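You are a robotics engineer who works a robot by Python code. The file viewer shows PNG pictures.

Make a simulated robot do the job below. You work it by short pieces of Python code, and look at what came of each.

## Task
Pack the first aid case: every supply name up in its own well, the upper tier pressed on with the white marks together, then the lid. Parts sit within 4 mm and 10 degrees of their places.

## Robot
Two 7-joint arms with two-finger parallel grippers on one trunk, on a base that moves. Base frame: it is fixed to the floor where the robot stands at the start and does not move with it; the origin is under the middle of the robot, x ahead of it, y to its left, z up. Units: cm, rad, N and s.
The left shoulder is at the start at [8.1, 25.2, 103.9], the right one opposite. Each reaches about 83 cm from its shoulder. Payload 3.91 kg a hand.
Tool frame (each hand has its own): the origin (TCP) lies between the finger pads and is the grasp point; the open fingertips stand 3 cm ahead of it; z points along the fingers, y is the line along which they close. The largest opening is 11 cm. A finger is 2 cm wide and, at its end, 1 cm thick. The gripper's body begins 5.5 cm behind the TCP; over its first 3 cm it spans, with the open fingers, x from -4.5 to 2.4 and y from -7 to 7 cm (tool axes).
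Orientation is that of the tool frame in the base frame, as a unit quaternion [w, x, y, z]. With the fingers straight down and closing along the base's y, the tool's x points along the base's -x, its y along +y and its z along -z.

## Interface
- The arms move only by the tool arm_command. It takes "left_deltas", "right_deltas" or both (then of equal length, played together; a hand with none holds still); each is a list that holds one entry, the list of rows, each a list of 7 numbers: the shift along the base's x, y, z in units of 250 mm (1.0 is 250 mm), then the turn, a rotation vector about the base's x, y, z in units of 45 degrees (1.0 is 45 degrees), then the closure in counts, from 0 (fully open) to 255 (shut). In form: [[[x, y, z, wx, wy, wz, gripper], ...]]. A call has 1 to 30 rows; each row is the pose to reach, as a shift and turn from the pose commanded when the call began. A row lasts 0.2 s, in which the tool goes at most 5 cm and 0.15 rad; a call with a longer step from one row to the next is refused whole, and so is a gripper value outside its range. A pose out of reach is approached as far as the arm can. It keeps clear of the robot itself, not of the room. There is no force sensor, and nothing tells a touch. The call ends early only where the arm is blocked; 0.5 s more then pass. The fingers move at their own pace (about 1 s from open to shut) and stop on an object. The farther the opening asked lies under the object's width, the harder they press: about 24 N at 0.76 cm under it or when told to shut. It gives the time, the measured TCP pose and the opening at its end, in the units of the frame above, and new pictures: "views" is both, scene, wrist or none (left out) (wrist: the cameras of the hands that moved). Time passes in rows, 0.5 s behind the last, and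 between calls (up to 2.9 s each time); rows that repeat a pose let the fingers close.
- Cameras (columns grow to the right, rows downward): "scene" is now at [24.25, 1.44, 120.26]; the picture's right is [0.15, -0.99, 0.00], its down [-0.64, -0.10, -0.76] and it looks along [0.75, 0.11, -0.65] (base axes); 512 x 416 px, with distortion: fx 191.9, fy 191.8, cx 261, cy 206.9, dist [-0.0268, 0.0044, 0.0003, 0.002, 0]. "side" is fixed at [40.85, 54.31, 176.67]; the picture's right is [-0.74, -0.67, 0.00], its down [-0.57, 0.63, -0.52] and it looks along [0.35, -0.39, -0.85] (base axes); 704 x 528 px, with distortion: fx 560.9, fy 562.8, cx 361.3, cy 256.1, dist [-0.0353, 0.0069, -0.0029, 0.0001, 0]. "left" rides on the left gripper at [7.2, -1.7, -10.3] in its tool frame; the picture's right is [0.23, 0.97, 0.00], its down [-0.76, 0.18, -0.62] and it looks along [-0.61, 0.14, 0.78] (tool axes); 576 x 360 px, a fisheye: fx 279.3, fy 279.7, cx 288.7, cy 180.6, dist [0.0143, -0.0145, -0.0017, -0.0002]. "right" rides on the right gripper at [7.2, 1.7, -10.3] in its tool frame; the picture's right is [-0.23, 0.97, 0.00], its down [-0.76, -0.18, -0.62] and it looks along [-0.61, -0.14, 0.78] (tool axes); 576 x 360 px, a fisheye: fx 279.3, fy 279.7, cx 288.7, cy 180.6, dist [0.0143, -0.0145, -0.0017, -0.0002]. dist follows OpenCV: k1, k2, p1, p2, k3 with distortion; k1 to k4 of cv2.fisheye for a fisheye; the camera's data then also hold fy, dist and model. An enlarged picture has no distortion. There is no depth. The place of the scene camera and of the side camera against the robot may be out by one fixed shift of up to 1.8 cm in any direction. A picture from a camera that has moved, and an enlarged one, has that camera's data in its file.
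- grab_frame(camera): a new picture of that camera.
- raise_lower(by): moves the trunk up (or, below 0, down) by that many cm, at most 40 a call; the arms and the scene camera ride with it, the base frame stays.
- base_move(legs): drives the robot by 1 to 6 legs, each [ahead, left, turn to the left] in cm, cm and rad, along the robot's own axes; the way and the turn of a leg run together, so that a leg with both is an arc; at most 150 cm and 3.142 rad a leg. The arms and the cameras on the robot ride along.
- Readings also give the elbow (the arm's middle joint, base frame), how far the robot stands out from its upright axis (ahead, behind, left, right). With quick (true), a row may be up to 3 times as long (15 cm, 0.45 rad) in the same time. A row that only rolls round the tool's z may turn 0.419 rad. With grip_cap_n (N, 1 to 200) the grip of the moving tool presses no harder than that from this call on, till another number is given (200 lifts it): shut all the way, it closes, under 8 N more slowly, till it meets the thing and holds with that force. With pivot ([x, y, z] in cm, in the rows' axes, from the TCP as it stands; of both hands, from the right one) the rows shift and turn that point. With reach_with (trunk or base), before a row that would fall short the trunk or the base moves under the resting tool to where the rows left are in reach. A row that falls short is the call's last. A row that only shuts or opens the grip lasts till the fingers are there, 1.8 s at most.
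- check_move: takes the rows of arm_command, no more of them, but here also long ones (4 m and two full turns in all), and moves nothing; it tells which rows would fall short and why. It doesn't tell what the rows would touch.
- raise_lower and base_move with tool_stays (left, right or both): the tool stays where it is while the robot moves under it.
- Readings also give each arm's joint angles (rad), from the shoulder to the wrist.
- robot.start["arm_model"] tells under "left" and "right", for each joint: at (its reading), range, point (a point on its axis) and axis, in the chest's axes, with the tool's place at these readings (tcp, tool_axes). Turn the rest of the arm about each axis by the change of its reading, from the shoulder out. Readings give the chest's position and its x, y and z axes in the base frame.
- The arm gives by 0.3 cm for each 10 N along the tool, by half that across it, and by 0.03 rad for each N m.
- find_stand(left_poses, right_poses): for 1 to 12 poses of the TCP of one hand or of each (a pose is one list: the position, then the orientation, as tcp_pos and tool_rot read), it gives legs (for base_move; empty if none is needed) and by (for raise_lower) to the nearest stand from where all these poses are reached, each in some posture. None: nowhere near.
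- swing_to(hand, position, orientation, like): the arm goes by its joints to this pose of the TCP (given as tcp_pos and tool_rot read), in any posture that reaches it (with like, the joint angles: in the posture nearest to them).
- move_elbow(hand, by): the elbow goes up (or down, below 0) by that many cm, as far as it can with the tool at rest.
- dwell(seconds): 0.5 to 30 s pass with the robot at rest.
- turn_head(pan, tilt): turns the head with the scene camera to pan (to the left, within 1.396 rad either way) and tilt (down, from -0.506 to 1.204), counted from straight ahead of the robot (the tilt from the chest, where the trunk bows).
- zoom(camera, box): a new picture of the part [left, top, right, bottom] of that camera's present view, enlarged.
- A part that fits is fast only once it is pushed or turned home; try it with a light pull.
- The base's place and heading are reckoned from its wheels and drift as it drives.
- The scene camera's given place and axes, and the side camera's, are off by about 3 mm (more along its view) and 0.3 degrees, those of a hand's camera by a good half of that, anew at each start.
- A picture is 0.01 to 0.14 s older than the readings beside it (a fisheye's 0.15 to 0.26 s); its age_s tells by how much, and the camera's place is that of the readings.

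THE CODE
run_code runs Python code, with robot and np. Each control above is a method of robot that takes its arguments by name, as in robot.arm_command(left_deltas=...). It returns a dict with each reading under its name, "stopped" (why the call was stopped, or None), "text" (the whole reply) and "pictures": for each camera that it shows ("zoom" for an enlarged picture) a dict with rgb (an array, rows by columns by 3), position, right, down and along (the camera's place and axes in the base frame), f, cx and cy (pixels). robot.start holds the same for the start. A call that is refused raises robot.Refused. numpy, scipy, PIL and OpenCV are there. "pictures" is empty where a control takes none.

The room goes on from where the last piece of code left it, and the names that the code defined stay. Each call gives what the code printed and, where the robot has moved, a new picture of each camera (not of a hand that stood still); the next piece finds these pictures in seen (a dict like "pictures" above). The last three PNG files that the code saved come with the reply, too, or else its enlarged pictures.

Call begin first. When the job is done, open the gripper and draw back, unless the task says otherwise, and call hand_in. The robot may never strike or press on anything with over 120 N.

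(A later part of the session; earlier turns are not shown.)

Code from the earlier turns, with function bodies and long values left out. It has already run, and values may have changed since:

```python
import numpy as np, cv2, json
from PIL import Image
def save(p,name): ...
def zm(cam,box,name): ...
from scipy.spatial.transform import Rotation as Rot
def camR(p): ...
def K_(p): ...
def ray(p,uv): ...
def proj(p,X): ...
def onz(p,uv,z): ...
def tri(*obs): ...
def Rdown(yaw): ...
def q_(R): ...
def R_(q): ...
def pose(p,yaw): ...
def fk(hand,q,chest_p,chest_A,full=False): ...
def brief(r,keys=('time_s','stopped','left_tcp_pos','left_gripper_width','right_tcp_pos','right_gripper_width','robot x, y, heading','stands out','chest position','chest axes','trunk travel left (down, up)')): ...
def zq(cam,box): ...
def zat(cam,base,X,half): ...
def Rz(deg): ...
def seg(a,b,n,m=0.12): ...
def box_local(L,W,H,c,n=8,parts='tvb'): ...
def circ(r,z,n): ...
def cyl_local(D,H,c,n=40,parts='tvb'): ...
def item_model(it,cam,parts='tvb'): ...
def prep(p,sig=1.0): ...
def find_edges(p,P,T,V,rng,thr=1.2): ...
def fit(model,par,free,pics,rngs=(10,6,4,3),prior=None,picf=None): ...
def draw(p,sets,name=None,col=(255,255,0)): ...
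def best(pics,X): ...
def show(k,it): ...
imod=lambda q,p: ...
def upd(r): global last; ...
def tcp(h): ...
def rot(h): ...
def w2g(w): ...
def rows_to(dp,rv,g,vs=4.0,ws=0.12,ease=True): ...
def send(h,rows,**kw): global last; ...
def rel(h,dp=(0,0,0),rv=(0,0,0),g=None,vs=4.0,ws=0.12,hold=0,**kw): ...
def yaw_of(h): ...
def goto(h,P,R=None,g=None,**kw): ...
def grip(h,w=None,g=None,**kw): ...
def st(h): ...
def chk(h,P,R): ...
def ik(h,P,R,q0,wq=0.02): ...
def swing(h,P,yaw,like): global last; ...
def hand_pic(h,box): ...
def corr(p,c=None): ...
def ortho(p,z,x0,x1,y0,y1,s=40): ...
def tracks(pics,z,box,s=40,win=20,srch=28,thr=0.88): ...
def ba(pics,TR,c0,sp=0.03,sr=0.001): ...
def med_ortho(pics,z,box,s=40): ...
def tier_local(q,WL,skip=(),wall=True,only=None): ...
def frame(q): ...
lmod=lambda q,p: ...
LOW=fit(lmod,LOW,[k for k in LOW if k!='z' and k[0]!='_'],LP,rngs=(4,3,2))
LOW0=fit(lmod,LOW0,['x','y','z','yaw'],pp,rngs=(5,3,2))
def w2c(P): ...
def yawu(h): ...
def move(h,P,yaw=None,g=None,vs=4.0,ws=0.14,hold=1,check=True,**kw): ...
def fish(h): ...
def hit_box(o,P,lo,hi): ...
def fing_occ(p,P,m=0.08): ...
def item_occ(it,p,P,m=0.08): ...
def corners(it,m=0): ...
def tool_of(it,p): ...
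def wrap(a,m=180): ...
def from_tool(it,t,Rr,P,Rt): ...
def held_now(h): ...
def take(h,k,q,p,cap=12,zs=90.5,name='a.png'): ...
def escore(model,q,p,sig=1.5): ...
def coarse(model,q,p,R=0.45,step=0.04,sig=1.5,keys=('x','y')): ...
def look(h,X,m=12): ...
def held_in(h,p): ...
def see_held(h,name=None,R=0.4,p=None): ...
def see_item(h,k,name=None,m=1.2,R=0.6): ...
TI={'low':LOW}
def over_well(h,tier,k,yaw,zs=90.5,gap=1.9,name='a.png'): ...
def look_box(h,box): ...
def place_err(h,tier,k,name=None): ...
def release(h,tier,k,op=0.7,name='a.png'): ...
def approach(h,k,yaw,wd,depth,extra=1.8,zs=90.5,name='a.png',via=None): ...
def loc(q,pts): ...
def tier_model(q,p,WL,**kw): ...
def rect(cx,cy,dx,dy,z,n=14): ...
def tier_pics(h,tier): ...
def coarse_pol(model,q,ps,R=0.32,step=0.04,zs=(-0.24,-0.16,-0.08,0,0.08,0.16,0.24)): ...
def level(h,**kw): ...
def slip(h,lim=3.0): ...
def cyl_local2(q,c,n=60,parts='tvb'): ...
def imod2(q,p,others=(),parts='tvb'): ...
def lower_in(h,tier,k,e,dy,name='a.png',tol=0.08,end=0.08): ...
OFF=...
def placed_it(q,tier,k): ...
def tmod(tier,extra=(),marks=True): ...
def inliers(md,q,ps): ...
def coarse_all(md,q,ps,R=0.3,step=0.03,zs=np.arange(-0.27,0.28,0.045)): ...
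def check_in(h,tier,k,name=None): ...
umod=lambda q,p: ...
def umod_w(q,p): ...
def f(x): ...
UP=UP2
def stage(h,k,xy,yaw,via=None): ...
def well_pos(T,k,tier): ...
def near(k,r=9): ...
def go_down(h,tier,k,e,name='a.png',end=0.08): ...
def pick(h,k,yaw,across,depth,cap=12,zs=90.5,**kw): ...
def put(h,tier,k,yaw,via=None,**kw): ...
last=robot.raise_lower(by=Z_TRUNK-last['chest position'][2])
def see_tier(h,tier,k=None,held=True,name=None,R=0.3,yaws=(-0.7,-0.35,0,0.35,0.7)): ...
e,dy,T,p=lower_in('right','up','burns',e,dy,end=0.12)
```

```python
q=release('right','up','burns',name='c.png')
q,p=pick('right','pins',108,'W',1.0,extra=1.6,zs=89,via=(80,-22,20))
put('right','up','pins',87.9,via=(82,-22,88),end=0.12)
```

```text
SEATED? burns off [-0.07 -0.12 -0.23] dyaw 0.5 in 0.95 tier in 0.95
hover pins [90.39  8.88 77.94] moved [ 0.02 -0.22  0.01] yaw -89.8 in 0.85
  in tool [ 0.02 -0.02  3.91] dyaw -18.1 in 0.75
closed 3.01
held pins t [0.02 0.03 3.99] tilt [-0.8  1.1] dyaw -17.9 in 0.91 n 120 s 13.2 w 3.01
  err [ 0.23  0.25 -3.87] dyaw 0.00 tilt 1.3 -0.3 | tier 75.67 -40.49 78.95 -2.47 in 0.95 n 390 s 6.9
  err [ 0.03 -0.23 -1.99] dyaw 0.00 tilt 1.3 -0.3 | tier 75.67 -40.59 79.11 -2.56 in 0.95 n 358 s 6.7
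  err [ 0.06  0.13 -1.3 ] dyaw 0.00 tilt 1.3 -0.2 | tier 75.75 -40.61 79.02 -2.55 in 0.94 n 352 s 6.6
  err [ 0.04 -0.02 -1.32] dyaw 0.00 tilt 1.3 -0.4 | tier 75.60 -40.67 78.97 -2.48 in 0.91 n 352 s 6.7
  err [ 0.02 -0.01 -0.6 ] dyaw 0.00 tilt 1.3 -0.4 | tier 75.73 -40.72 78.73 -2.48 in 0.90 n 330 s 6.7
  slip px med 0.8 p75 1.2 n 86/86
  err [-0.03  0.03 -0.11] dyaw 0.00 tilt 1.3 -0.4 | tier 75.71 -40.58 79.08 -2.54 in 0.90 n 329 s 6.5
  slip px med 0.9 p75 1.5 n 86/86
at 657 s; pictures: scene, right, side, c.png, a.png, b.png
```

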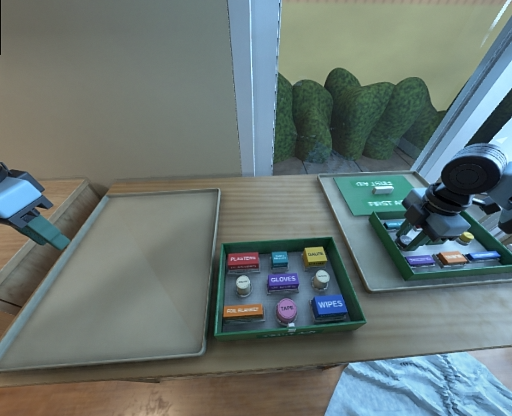

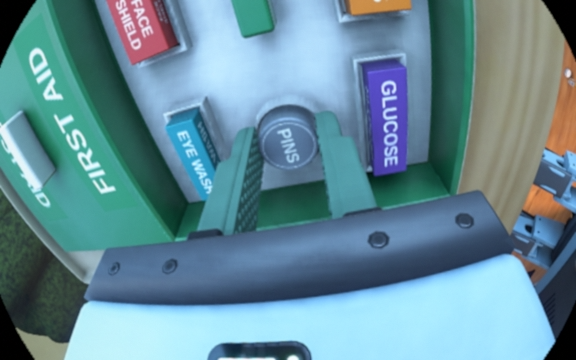

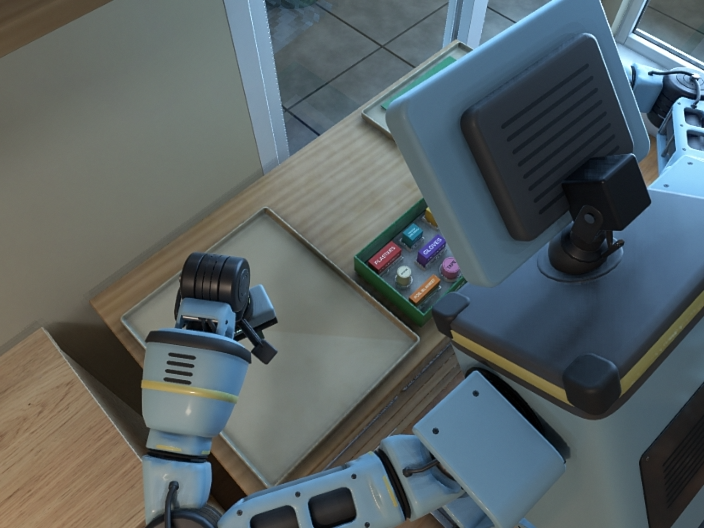

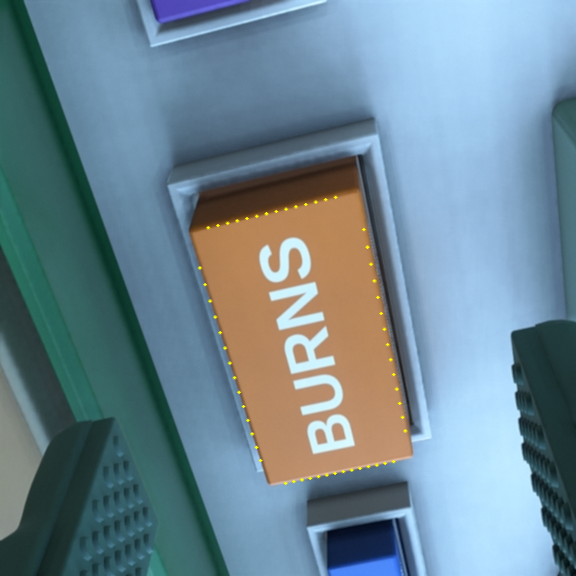

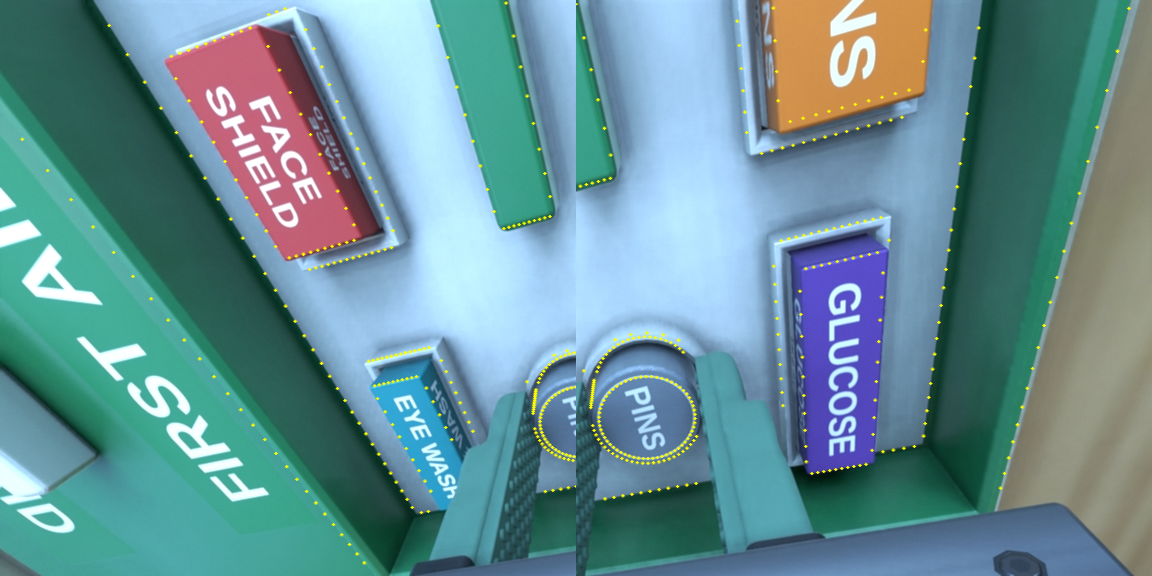

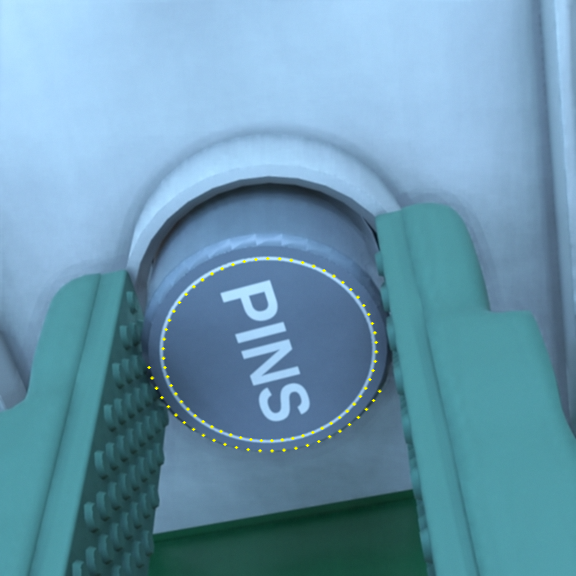

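```python
UP.update(x=75.68,y=-40.62,yaw=-2.5)
q=release('right','up','pins',name='c.png')
move('right',[74,-41,95],0,g=0,hold=2)
T,p=see_tier('right','up',held=False,name='a.png'); print({k:round(T[k],2) for k in('x','y','z','yaw','_in','_n','_s')})
print({k:np.round(v,2).tolist() for k,v in OFF.items()})
save(zq('scene',[205,230,375,345]),'b.png')
```

```text
SEATED? pins off [ 0.08 -0.02  0.06] dyaw 0.0 in 0.94 tier in 0.96
{'x': 75.63, 'y': -40.6, 'z': 79.11, 'yaw': -2.37, '_in': 0.91, '_n': 939, '_s': 7.48}
{'finger': [-0.07, 0.0, -0.01], 'plasters': [0.01, -0.05, -0.08], 'foil': [-0.01, 0.08, -0.03], 'band1': [0.01, 0.04, 0.03], 'band2': [0.06, 0.08, 0.03], 'gauze': [0.03, 0.07, -0.03], 'wipes': [-0.03, -0.05, 0.02], 'tape': [0.1, 0.0, -0.06], 'gloves': [0.0, -0.07, -0.17], 'handle': [0, 0, 0], 'thermo': [-0.05, -0.13, -0.07], 'eye2': [0.06, -0.0, -0.08], 'balm': [-0.02, -0.04, 0.19], 'face': [-0.04, -0.05, 0.04], 'glucose': [0.03, 0.03, -0.08], 'eye1': [-0.06, -0.01, -0.12], 'burns': [-0.07, -0.12, -0.23], 'pins': [0.08, -0.02, 0.06]}
at 663 s; pictures: scene, right, side, c.png, a.png, b.png
```

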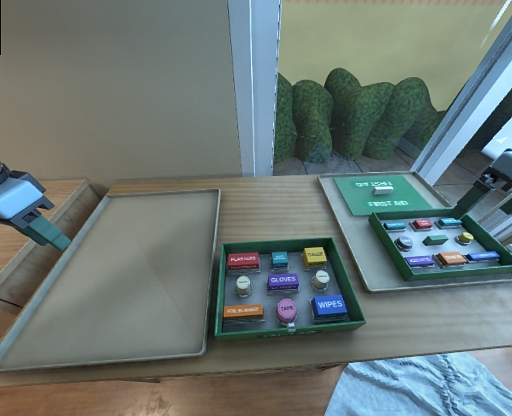

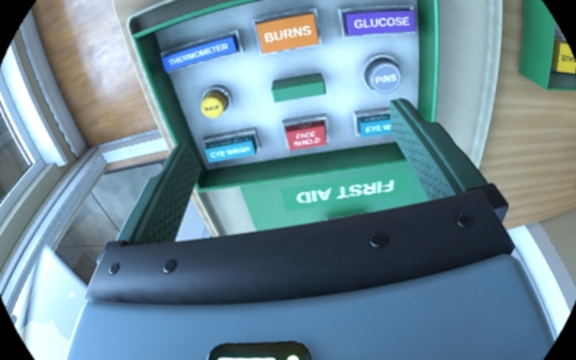

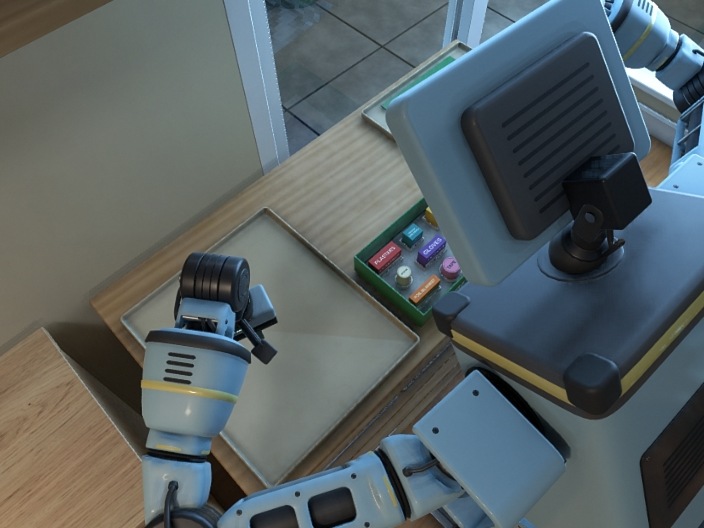

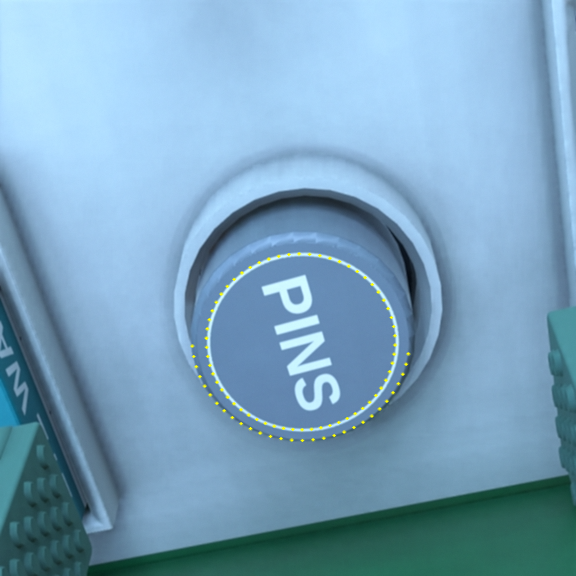

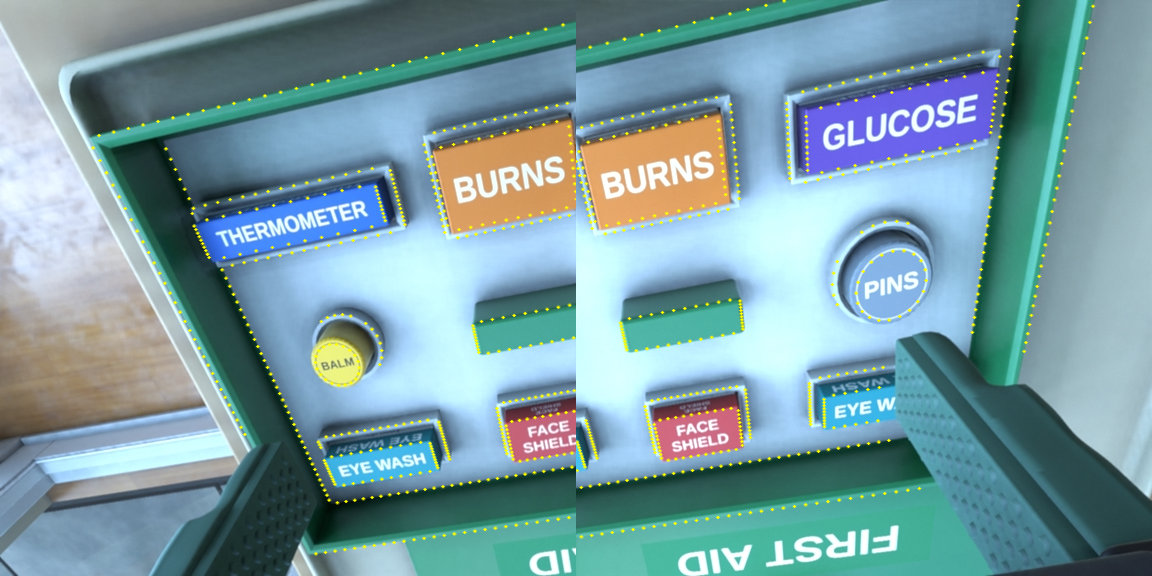

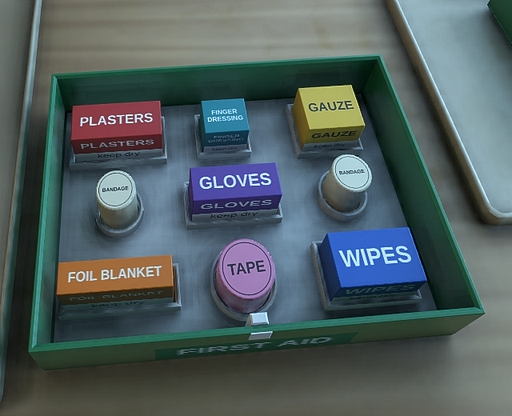

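```python
UP.update(x=75.63,y=-40.6,z=79.0,yaw=-2.4)
def tier_in_tool(h,tier,name=None):
    T,p=see_tier(h,tier,held=False,name=name); t,Rr=tool_of(T,p); return T,p,t,Rr
move('right',[75.63,-40.6,90],87.6,g=w2g(3.0),hold=0); move('right',[75.63,-40.6,86],87.6,hold=2)
T,p,t,Rr=tier_in_tool('right','up'); print(t,wrap(T['yaw']-yawu('right'),90),T['_s'])
rel('right',p['Rt']@np.array([t[0],t[1],t[2]-3.55]),(0,0,np.radians(wrap(T['yaw']-yawu('right'),90))),vs=0.8,hold=2)
for i in range(3):
    T,p,t,Rr=tier_in_tool('right','up','a.png'); print(t,wrap(T['yaw']-yawu('right'),90),T['_s'],np.degrees(Rr[:2,2]))
    if abs(t[0])<0.12 and abs(t[1])<0.1 and abs(t[2]-3.55)<0.2: break
    rel('right',p['Rt']@np.array([t[0],t[1],t[2]-3.55])*0.8,hold=2)
st('right')
for P,y in (((75,-36,93),0),((69.4,-0.2,92),-85),((69.4,-0.2,87),-85)): print(chk('right',P,y)[:200])
```

```text
[ 0.17 -0.17  6.91] 0.05000608514208693 6.87033748626709
[0.01 0.07 3.58] 0.05842979913768431 6.346691608428955 [-0.37 -0.01]
right t 667.8 tcp [ 75.68 -40.62  82.6 ] yaw 87.57 zax [-0.0026, 0.0085, -1.0] w 2.99 q [1.82, 1.211, -1.292, 1.667, 1.468, -1.564, -1.203] elb [45.56, -47.87, 102.28]
every row is in reach
every row is in reach
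every row is in reach
at 668 s; pictures: scene, right, side, a.png
```

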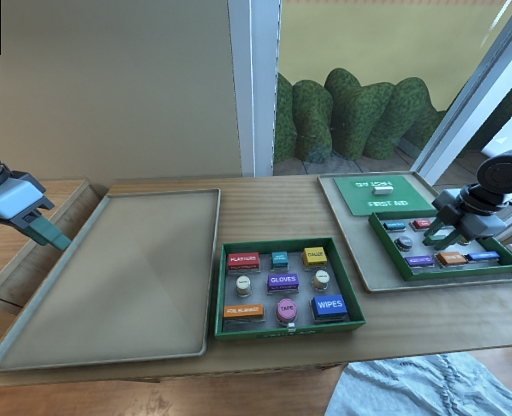

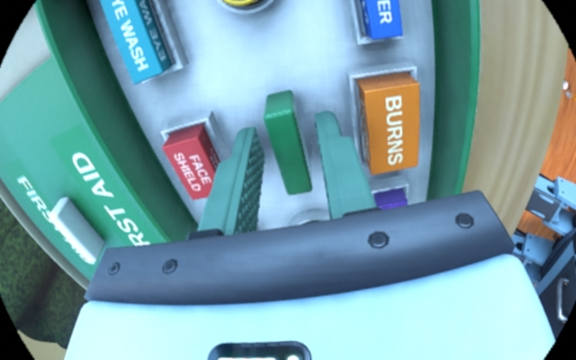

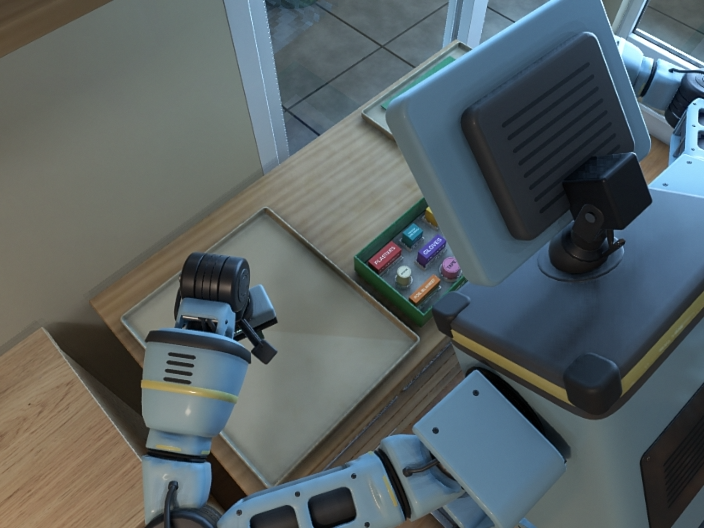

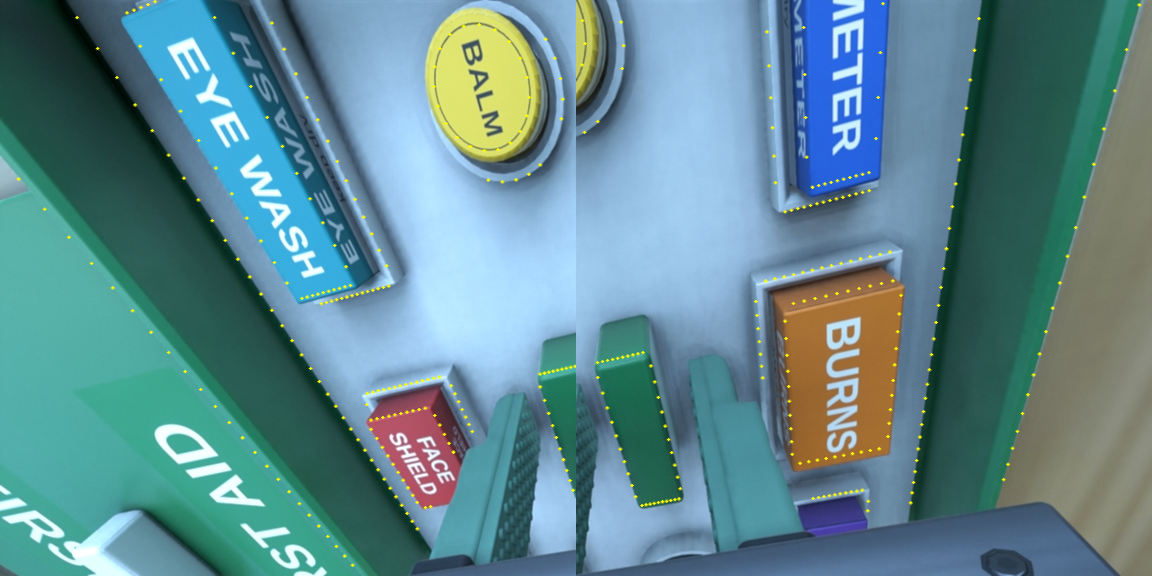

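```python
TH=(np.array([t[0],0.02,t[2]]),Rr)
def see_held_tier(name=None):
    global TH
    Tn=from_tool(UP,TH[0],TH[1],tcp('right'),rot('right').as_matrix()); TI['up']=Tn; ps=tier_pics('right','up'); p=ps[0]
    T0=from_tool(UP,TH[0],TH[1],p['tcp'],p['Rt']); md=tmod('up',marks=False)
    q,s=max((coarse_all(md,dict(T0,yaw=T0['yaw']+a),ps,R=0.2) for a in(-0.5,0,0.5)),key=lambda a:a[1])
    q=fit(md,q,['x','y','z','yaw','rx','ry'],ps,rngs=(6,4,3,2)); TH=tool_of(q,p); TI['up']=q
    print('tier in tool',TH[0],'tilt in tool',np.degrees(TH[1][:2,2]),'world',frame(q)[1],'yaw %.2f rx %.2f ry %.2f in %.2f n %d s %.1f'%(q['yaw'],q['rx'],q['ry'],q['_in'],q['_n'],s),'w',last['right_gripper_width'])
    if name: Image.fromarray(np.hstack([draw(a,[md(q,a)]) for a in ps])).save(name)
    return q
send('right',[[0,0,0,0,0,0,255]]*4,grip_cap_n=200); print(last['right_gripper_width'])
rel('right',(0,0,1.2),vs=0.3,hold=2); q=see_held_tier('a.png'); st('right')
```

```text
1.35
tier in tool [0.01 0.01 3.63] tilt in tool [-0.39  0.06] world [ 75.5  -40.66  80.06] yaw -2.57 rx -0.01 ry 0.11 in 0.99 n 230 s 7.6 w 1.35
right t 670.3 tcp [ 75.48 -40.72  83.79] yaw 87.57 zax [-0.0026, 0.0085, -1.0] w 1.35 q [1.836, 1.218, -1.278, 1.677, 1.477, -1.592, -1.201] elb [45.16, -47.68, 102.62]
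at 670 s; pictures: scene, right, side, a.png
```

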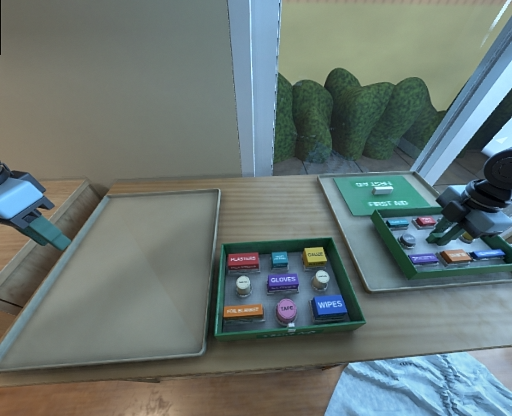

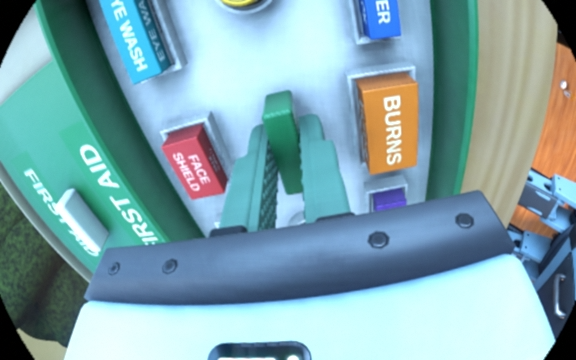

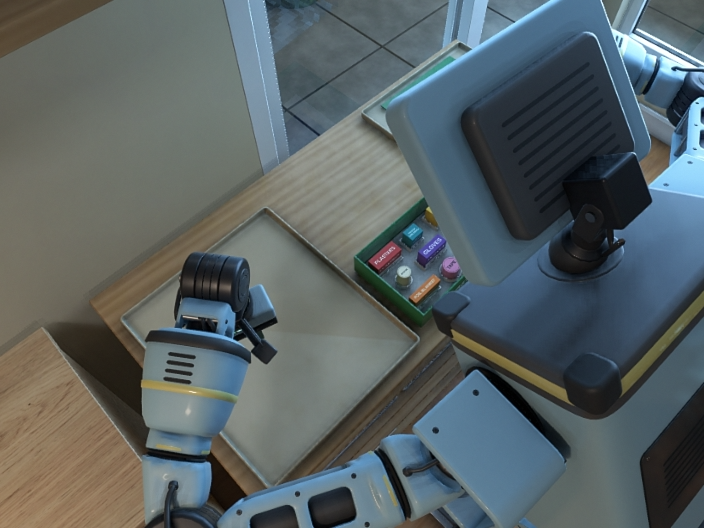

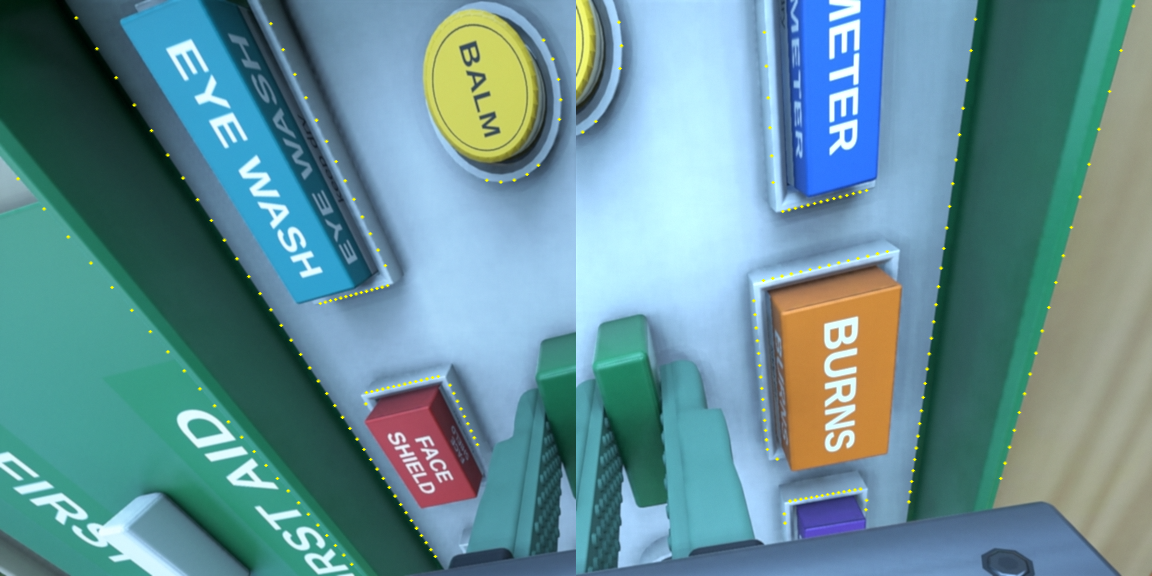

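```python
rel('right',(0,0,7.5),vs=1.2)
move('right',[77,-35,91.5],30,vs=1.5,ws=0.07,hold=0); move('right',[78,-33,91.5],-30,vs=1.5,ws=0.07,hold=0); move('right',[77,-30,91.5],-92.45,vs=1.5,ws=0.07,hold=2)
q=see_held_tier(); st('right')
Cn=robot.grab_frame(camera='scene')['pictures']['scene']
save(zat('scene',Cn,frame(q)[1]+[-4,0,0],85),'a.png')
```

```text
tier in tool [-0.02  0.02  3.62] tilt in tool [-0.34  0.01] world [ 77.06 -30.07  87.71] yaw 177.51 rx -0.51 ry -0.30 in 0.95 n 228 s 7.9 w 1.35
right t 683.0 tcp [ 76.93 -30.01  91.46] yaw -92.51 zax [-0.0028, 0.0029, -1.0] w 1.35 q [1.991, 1.04, -1.229, 1.812, 1.552, -1.799, 2.255] elb [51.34, -45.69, 103.77]
at 683 s; pictures: scene, right, side, a.png
```

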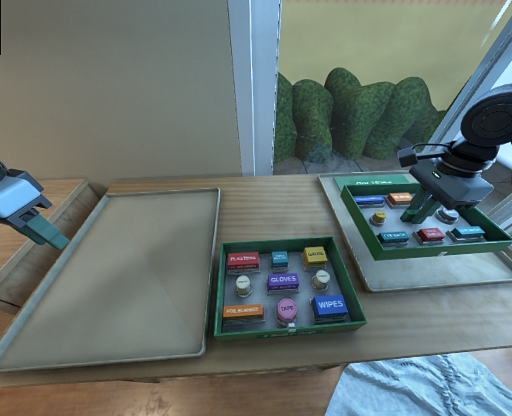

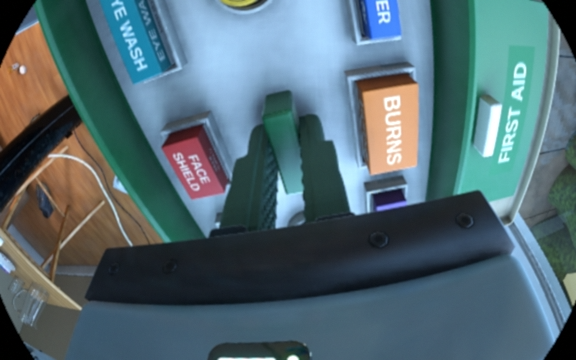

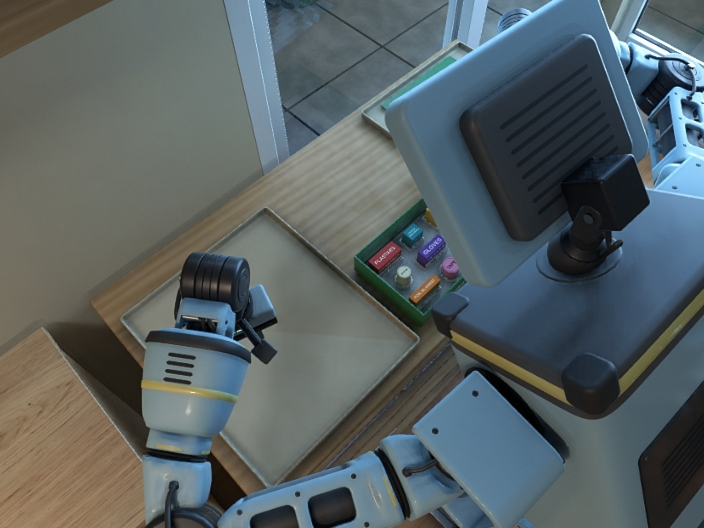

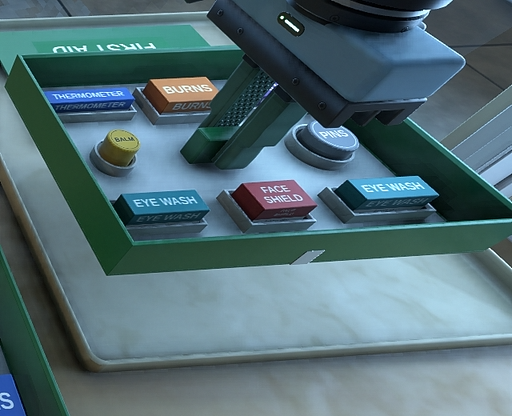

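```python
Robs=Rot.from_rotvec([np.radians(-40),0,0])*Rdown(-92.45); print(Robs.as_matrix())
move('left',[74,30,92],-92.45,g=255,hold=0)
print(chk('left',(71.5,22,88.5),Robs)[:300])
r=goto('left',(71.5,22,88.5),Robs,hold=2); st('left')
move('right',[72,-12,91.5],-92.45,vs=1.5,hold=0); move('right',[69.42,-0.25,90.0],-92.45,vs=1.5,hold=3); st('right'); q=see_held_tier()
save(zq('left',[120,20,460,220]),'a.png'); save(zq('scene',[200,215,385,350]),'b.png'); save(zq('side',[335,190,470,330]),'c.png')
```

```text
[[ 0.04  1.    0.  ]
 [ 0.77 -0.03 -0.64]
 [-0.64  0.03 -0.77]]
every row is in reach
left t 687.1 tcp [71.32 22.02 88.75] yaw -91.52 zax [0.0065, -0.6432, -0.7657] w 0.01 q [1.792, 1.213, -1.267, 2.358, 1.714, -0.981, -0.436] elb [58.62, 61.92, 101.43]
right t 692.7 tcp [69.46 -0.12 90.2 ] yaw -92.43 zax [0.0014, -0.0014, -1.0] w 1.35 q [2.74, 0.304, -2.075, 2.072, 1.984, -1.072, 3.009] elb [62.21, -27.0, 122.9]
tier in tool [-0.01  0.02  3.63] tilt in tool [-0.28 -0.01] world [69.52 -0.07 86.59] yaw 177.68 rx -0.20 ry -0.05 in 0.93 n 227 s 7.9 w 1.35
at 693 s; pictures: scene, right, left, side, a.png, b.png, c.png
```

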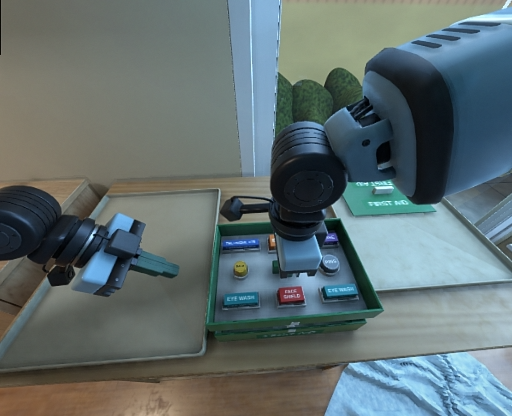

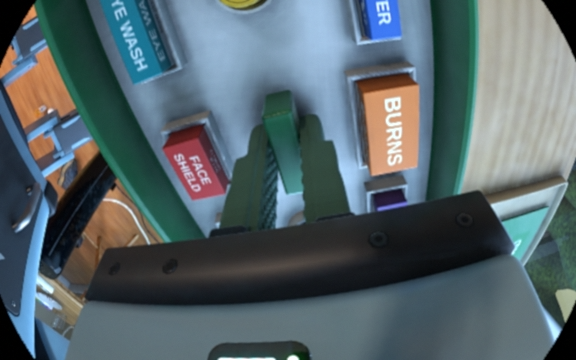

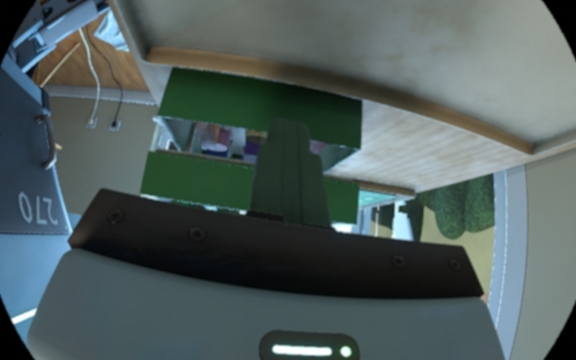

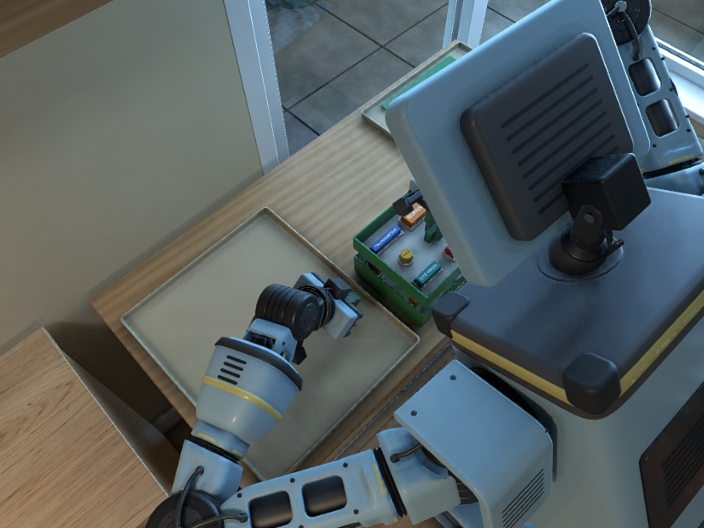

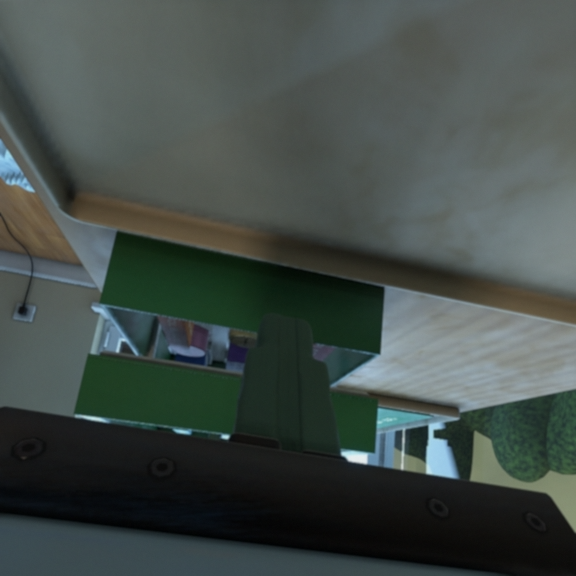

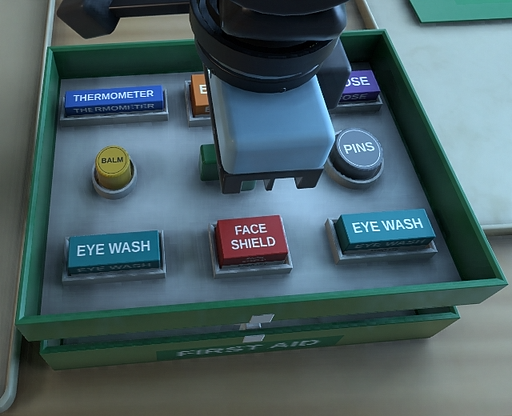

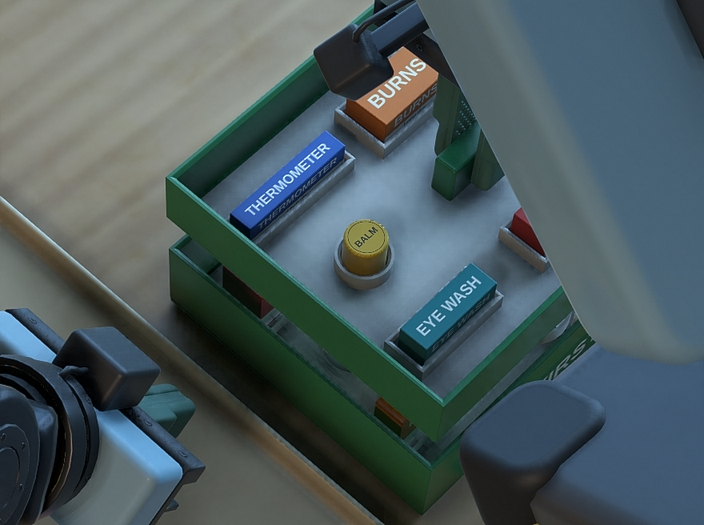

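```python
print(robot.check_move(right_deltas=[[[0,0,-a/25,0,0,-0.01,255] for a in (1,2,3,4)]])['text'])
def shell(q,p,Hb,parts='tvb'):
    R,o=frame(q); c=R.T@(p['position']-o)-[0,0,Hb]
    P,T,V=box_local(q['A'],q['B'],q['Hw']-Hb,c,n=40,parts=parts); P=(P+[0,0,Hb])@R.T+o
    return P,T@R.T,V&~fing_occ(p,P,0.2)
def sbox(q,Hb): 
    R,o=frame(q); o=o+R@[0,0,Hb]; return dict(q,x=o[0],y=o[1],z=o[2],L=q['A'],W=q['B'],H=q['Hw']-Hb)
U=TI['up']
pl=[look('left',np.array([[60.5,13.2,77.5],[60.5,13.2,90],[66,13,84],[58,13,84]])),look('left',np.array([[79,12.2,77.5],[79,12.2,90],[73,12.5,84],[81,12.5,84]]))]
Image.fromarray(np.hstack([draw(a,[shell(LOW,a,-0.5),shell(U,a,-0.4)]) for a in pl])).save('a.png')
Image.fromarray(np.hstack([a['rgb'] for a in pl])).save('b.png')
```

```text
every row is in reach
at 693 s; pictures: scene, side, a.png, b.png
```

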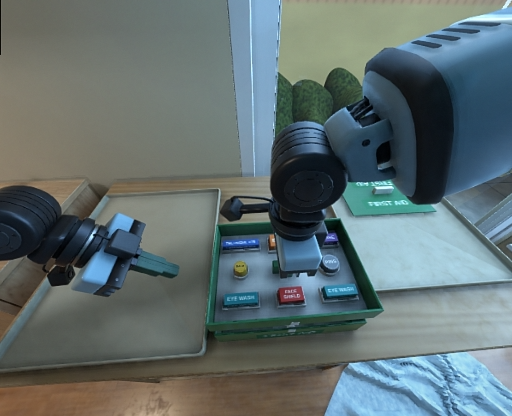

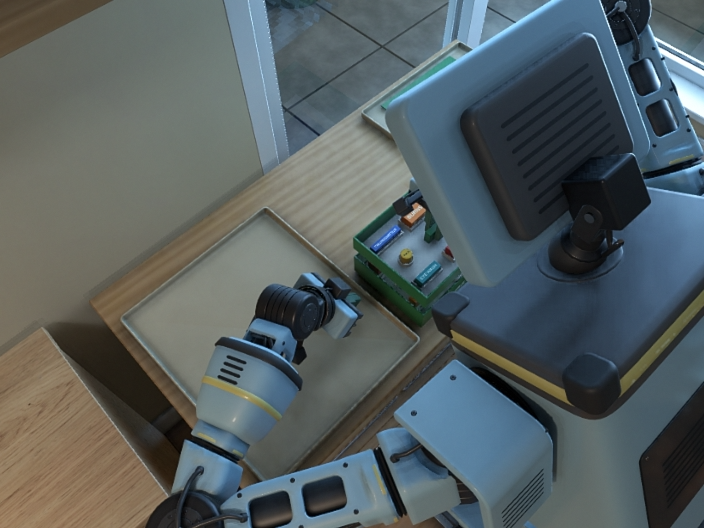

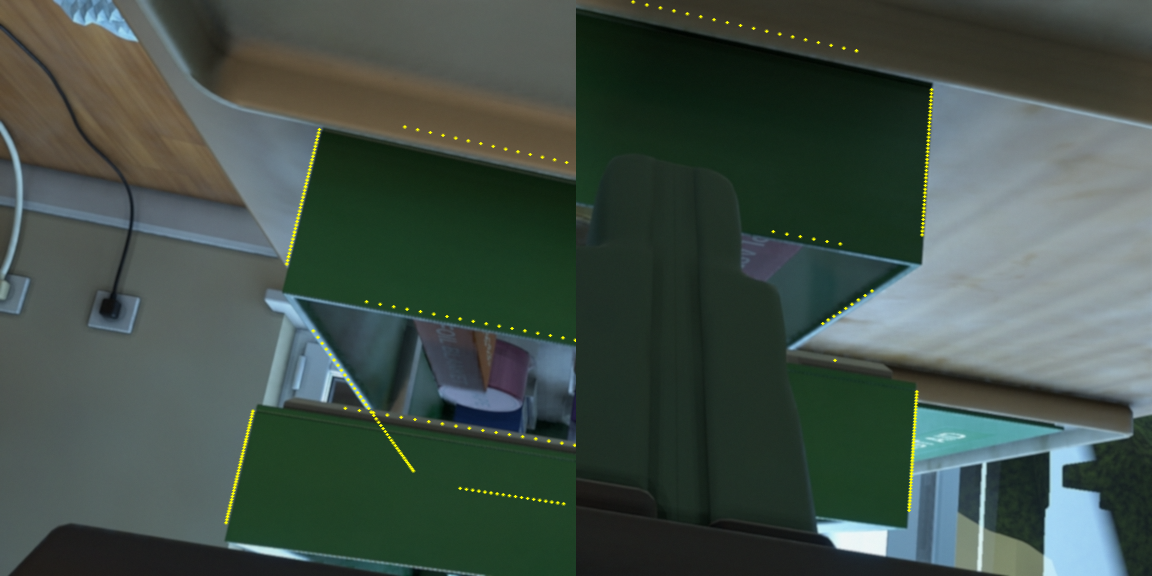

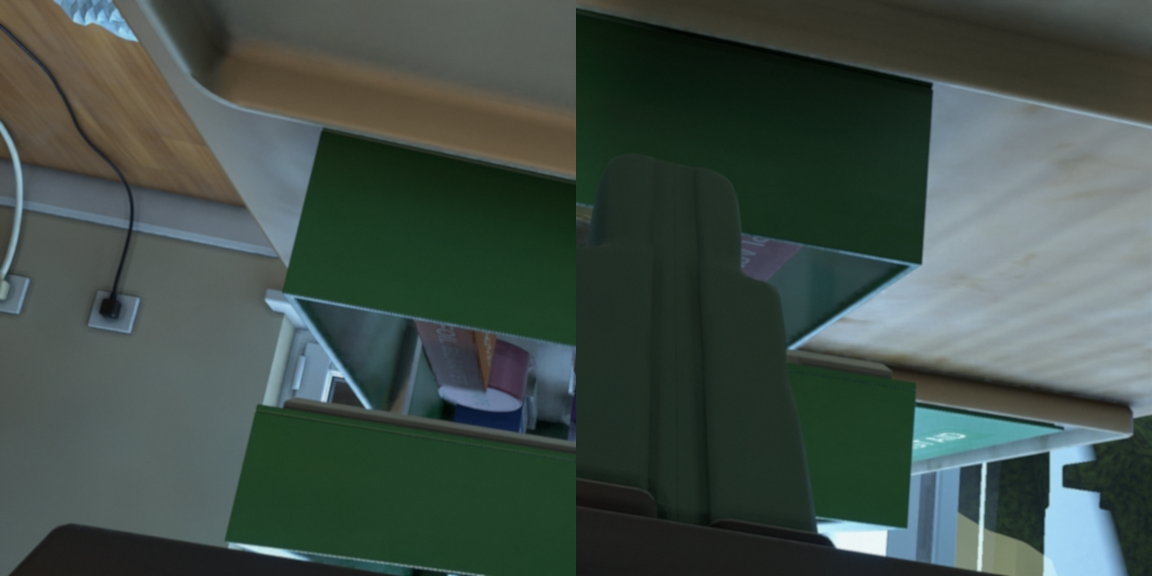

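```python
HBU=-0.42
def side_pic(box):
    p=zq('side',box); R=Rz(LOW['yaw']-LOW0['yaw']); q=dict(p); q['position']=w2c(p['position'])+[0,0,0.1]
    for k in('right','down','along'): q[k]=R@p[k]
    return q
def obs_pics():
    ps=[look('left',np.array([[60.5,13.2,78.5],[60.5,13.2,89],[66,13,84],[58,13,84]])),look('left',np.array([[79,12.2,78.5],[79,12.2,89],[73,12.5,84],[81,12.5,84]]))]
    for p in ps: p['cam']='L'
    for b in([340,215,457,303],[365,250,482,338]): p=side_pic(b); p['cam']='S'; ps.append(p)
    for b in([195,270,295,351],[290,262,390,343]): p=zq('scene',b); p['cam']='C'; ps.append(p)
    return ps
def pf(q,p):
    c=p['cam']; r=dict(p); r['position']=p['position']+np.array([q[c+'x'],q[c+'y'],q[c+'z']]); M=camR(p)
    if q.get(c+'a'):
        Ra=Rz(q[c+'a']); o=frame(LOW)[1]; r['position']=o+Ra@(r['position']-o); M=M@Ra.T; r['right'],r['down'],r['along']=M
    if 'tcp' in p: r['tcp']=p['tcp']+r['position']-p['position']
    return r
def up_of(q): return dict(UP,**{k:q[k] for k in('x','y','z','yaw','rx','ry')})
def jm(q,p,which='both'):
    U=up_of(q); P,T,V=shell(LOW,p,-0.47); V=V&~item_occ(sbox(U,HBU),p,P,0.0)
    if p['cam']=='L': V=V&(P[:,2]>79.3)
    P2,T2,V2=shell(U,p,HBU)
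    if p['cam']!='L':
        P3,T3,V3=tmod('up',marks=False)(U,p); P2=np.vstack([P2,P3]);T2=np.vstack([T2,T3]);V2=np.r_[V2,V3]
    if which=='case': V2=V2&False
    if which=='top': V=V&False
    return np.vstack([P,P2]),np.vstack([T,T2]),np.r_[V,V2]
JQ={c+a:0. for c in 'LSC' for a in 'xyza'}
def joint(name='a.png',first=False,U=None,model=None):
    global JQ
    jm_=model or jm
    ps=obs_pics(); U=U or TI['up']; q=dict(JQ,**{k:U[k] for k in('x','y','z','yaw','rx','ry')})
    for c in 'LSC':
        pc_=[p for p in ps if p['cam']==c]
        if first and c=='C':
            q['Cx'],q['Cy'],q['Cz']=frame(LOW)[1]-frame(LOW0)[1]
        q=fit(jm_,q,[c+a for a in 'xyza'],pc_,rngs=(16,10,6,4) if first else (8,5,3),picf=pf,prior={c+'x':.1,c+'y':.1,c+'z':.05,c+'a':.2})
    q=fit(jm_,q,list(JQ)+['x','y','z','yaw','rx','ry'],ps,rngs=(6,4,3,2),picf=pf,prior={**{k:0.1 for k in JQ},'rx':0.1,'ry':0.1})
    JQ={k:q[k] for k in JQ}; e=frame(LOW)[1]+[0,0,LOW['Hw']-HBU]-frame(q)[1]; dy=wrap(LOW['yaw']-q['yaw'])
    print('joint err',e,'dyaw %.2f rx %.2f ry %.2f in %.2f n %d'%(dy,q['rx'],q['ry'],q['_in'],q['_n']),{k:round(v,2) for k,v in JQ.items()})
    ims=[cv2.resize(draw(pf(q,p),[jm_(q,pf(q,p))]),(int(480*p['rgb'].shape[1]/p['rgb'].shape[0]),480)) for p in ps]
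    rows=[np.hstack(ims[i::2]) for i in(0,1)]; Image.fromarray(np.vstack(rows)).save(name)
    return e,dy,q
e,dy,qj=joint(first=True)
```

```text
joint err [-0.07 -0.04 -3.03] dyaw -0.05 rx 0.66 ry -0.10 in 0.86 n 1331 {'Lx': -0.05, 'Ly': 0.05, 'Lz': -0.15, 'La': -0.02, 'Sx': -0.7, 'Sy': 0.54, 'Sz': 0.86, 'Sa': -1.45, 'Cx': -0.91, 'Cy': -0.92, 'Cz': -0.76, 'Ca': 0.3}
at 693 s; pictures: a.png
```

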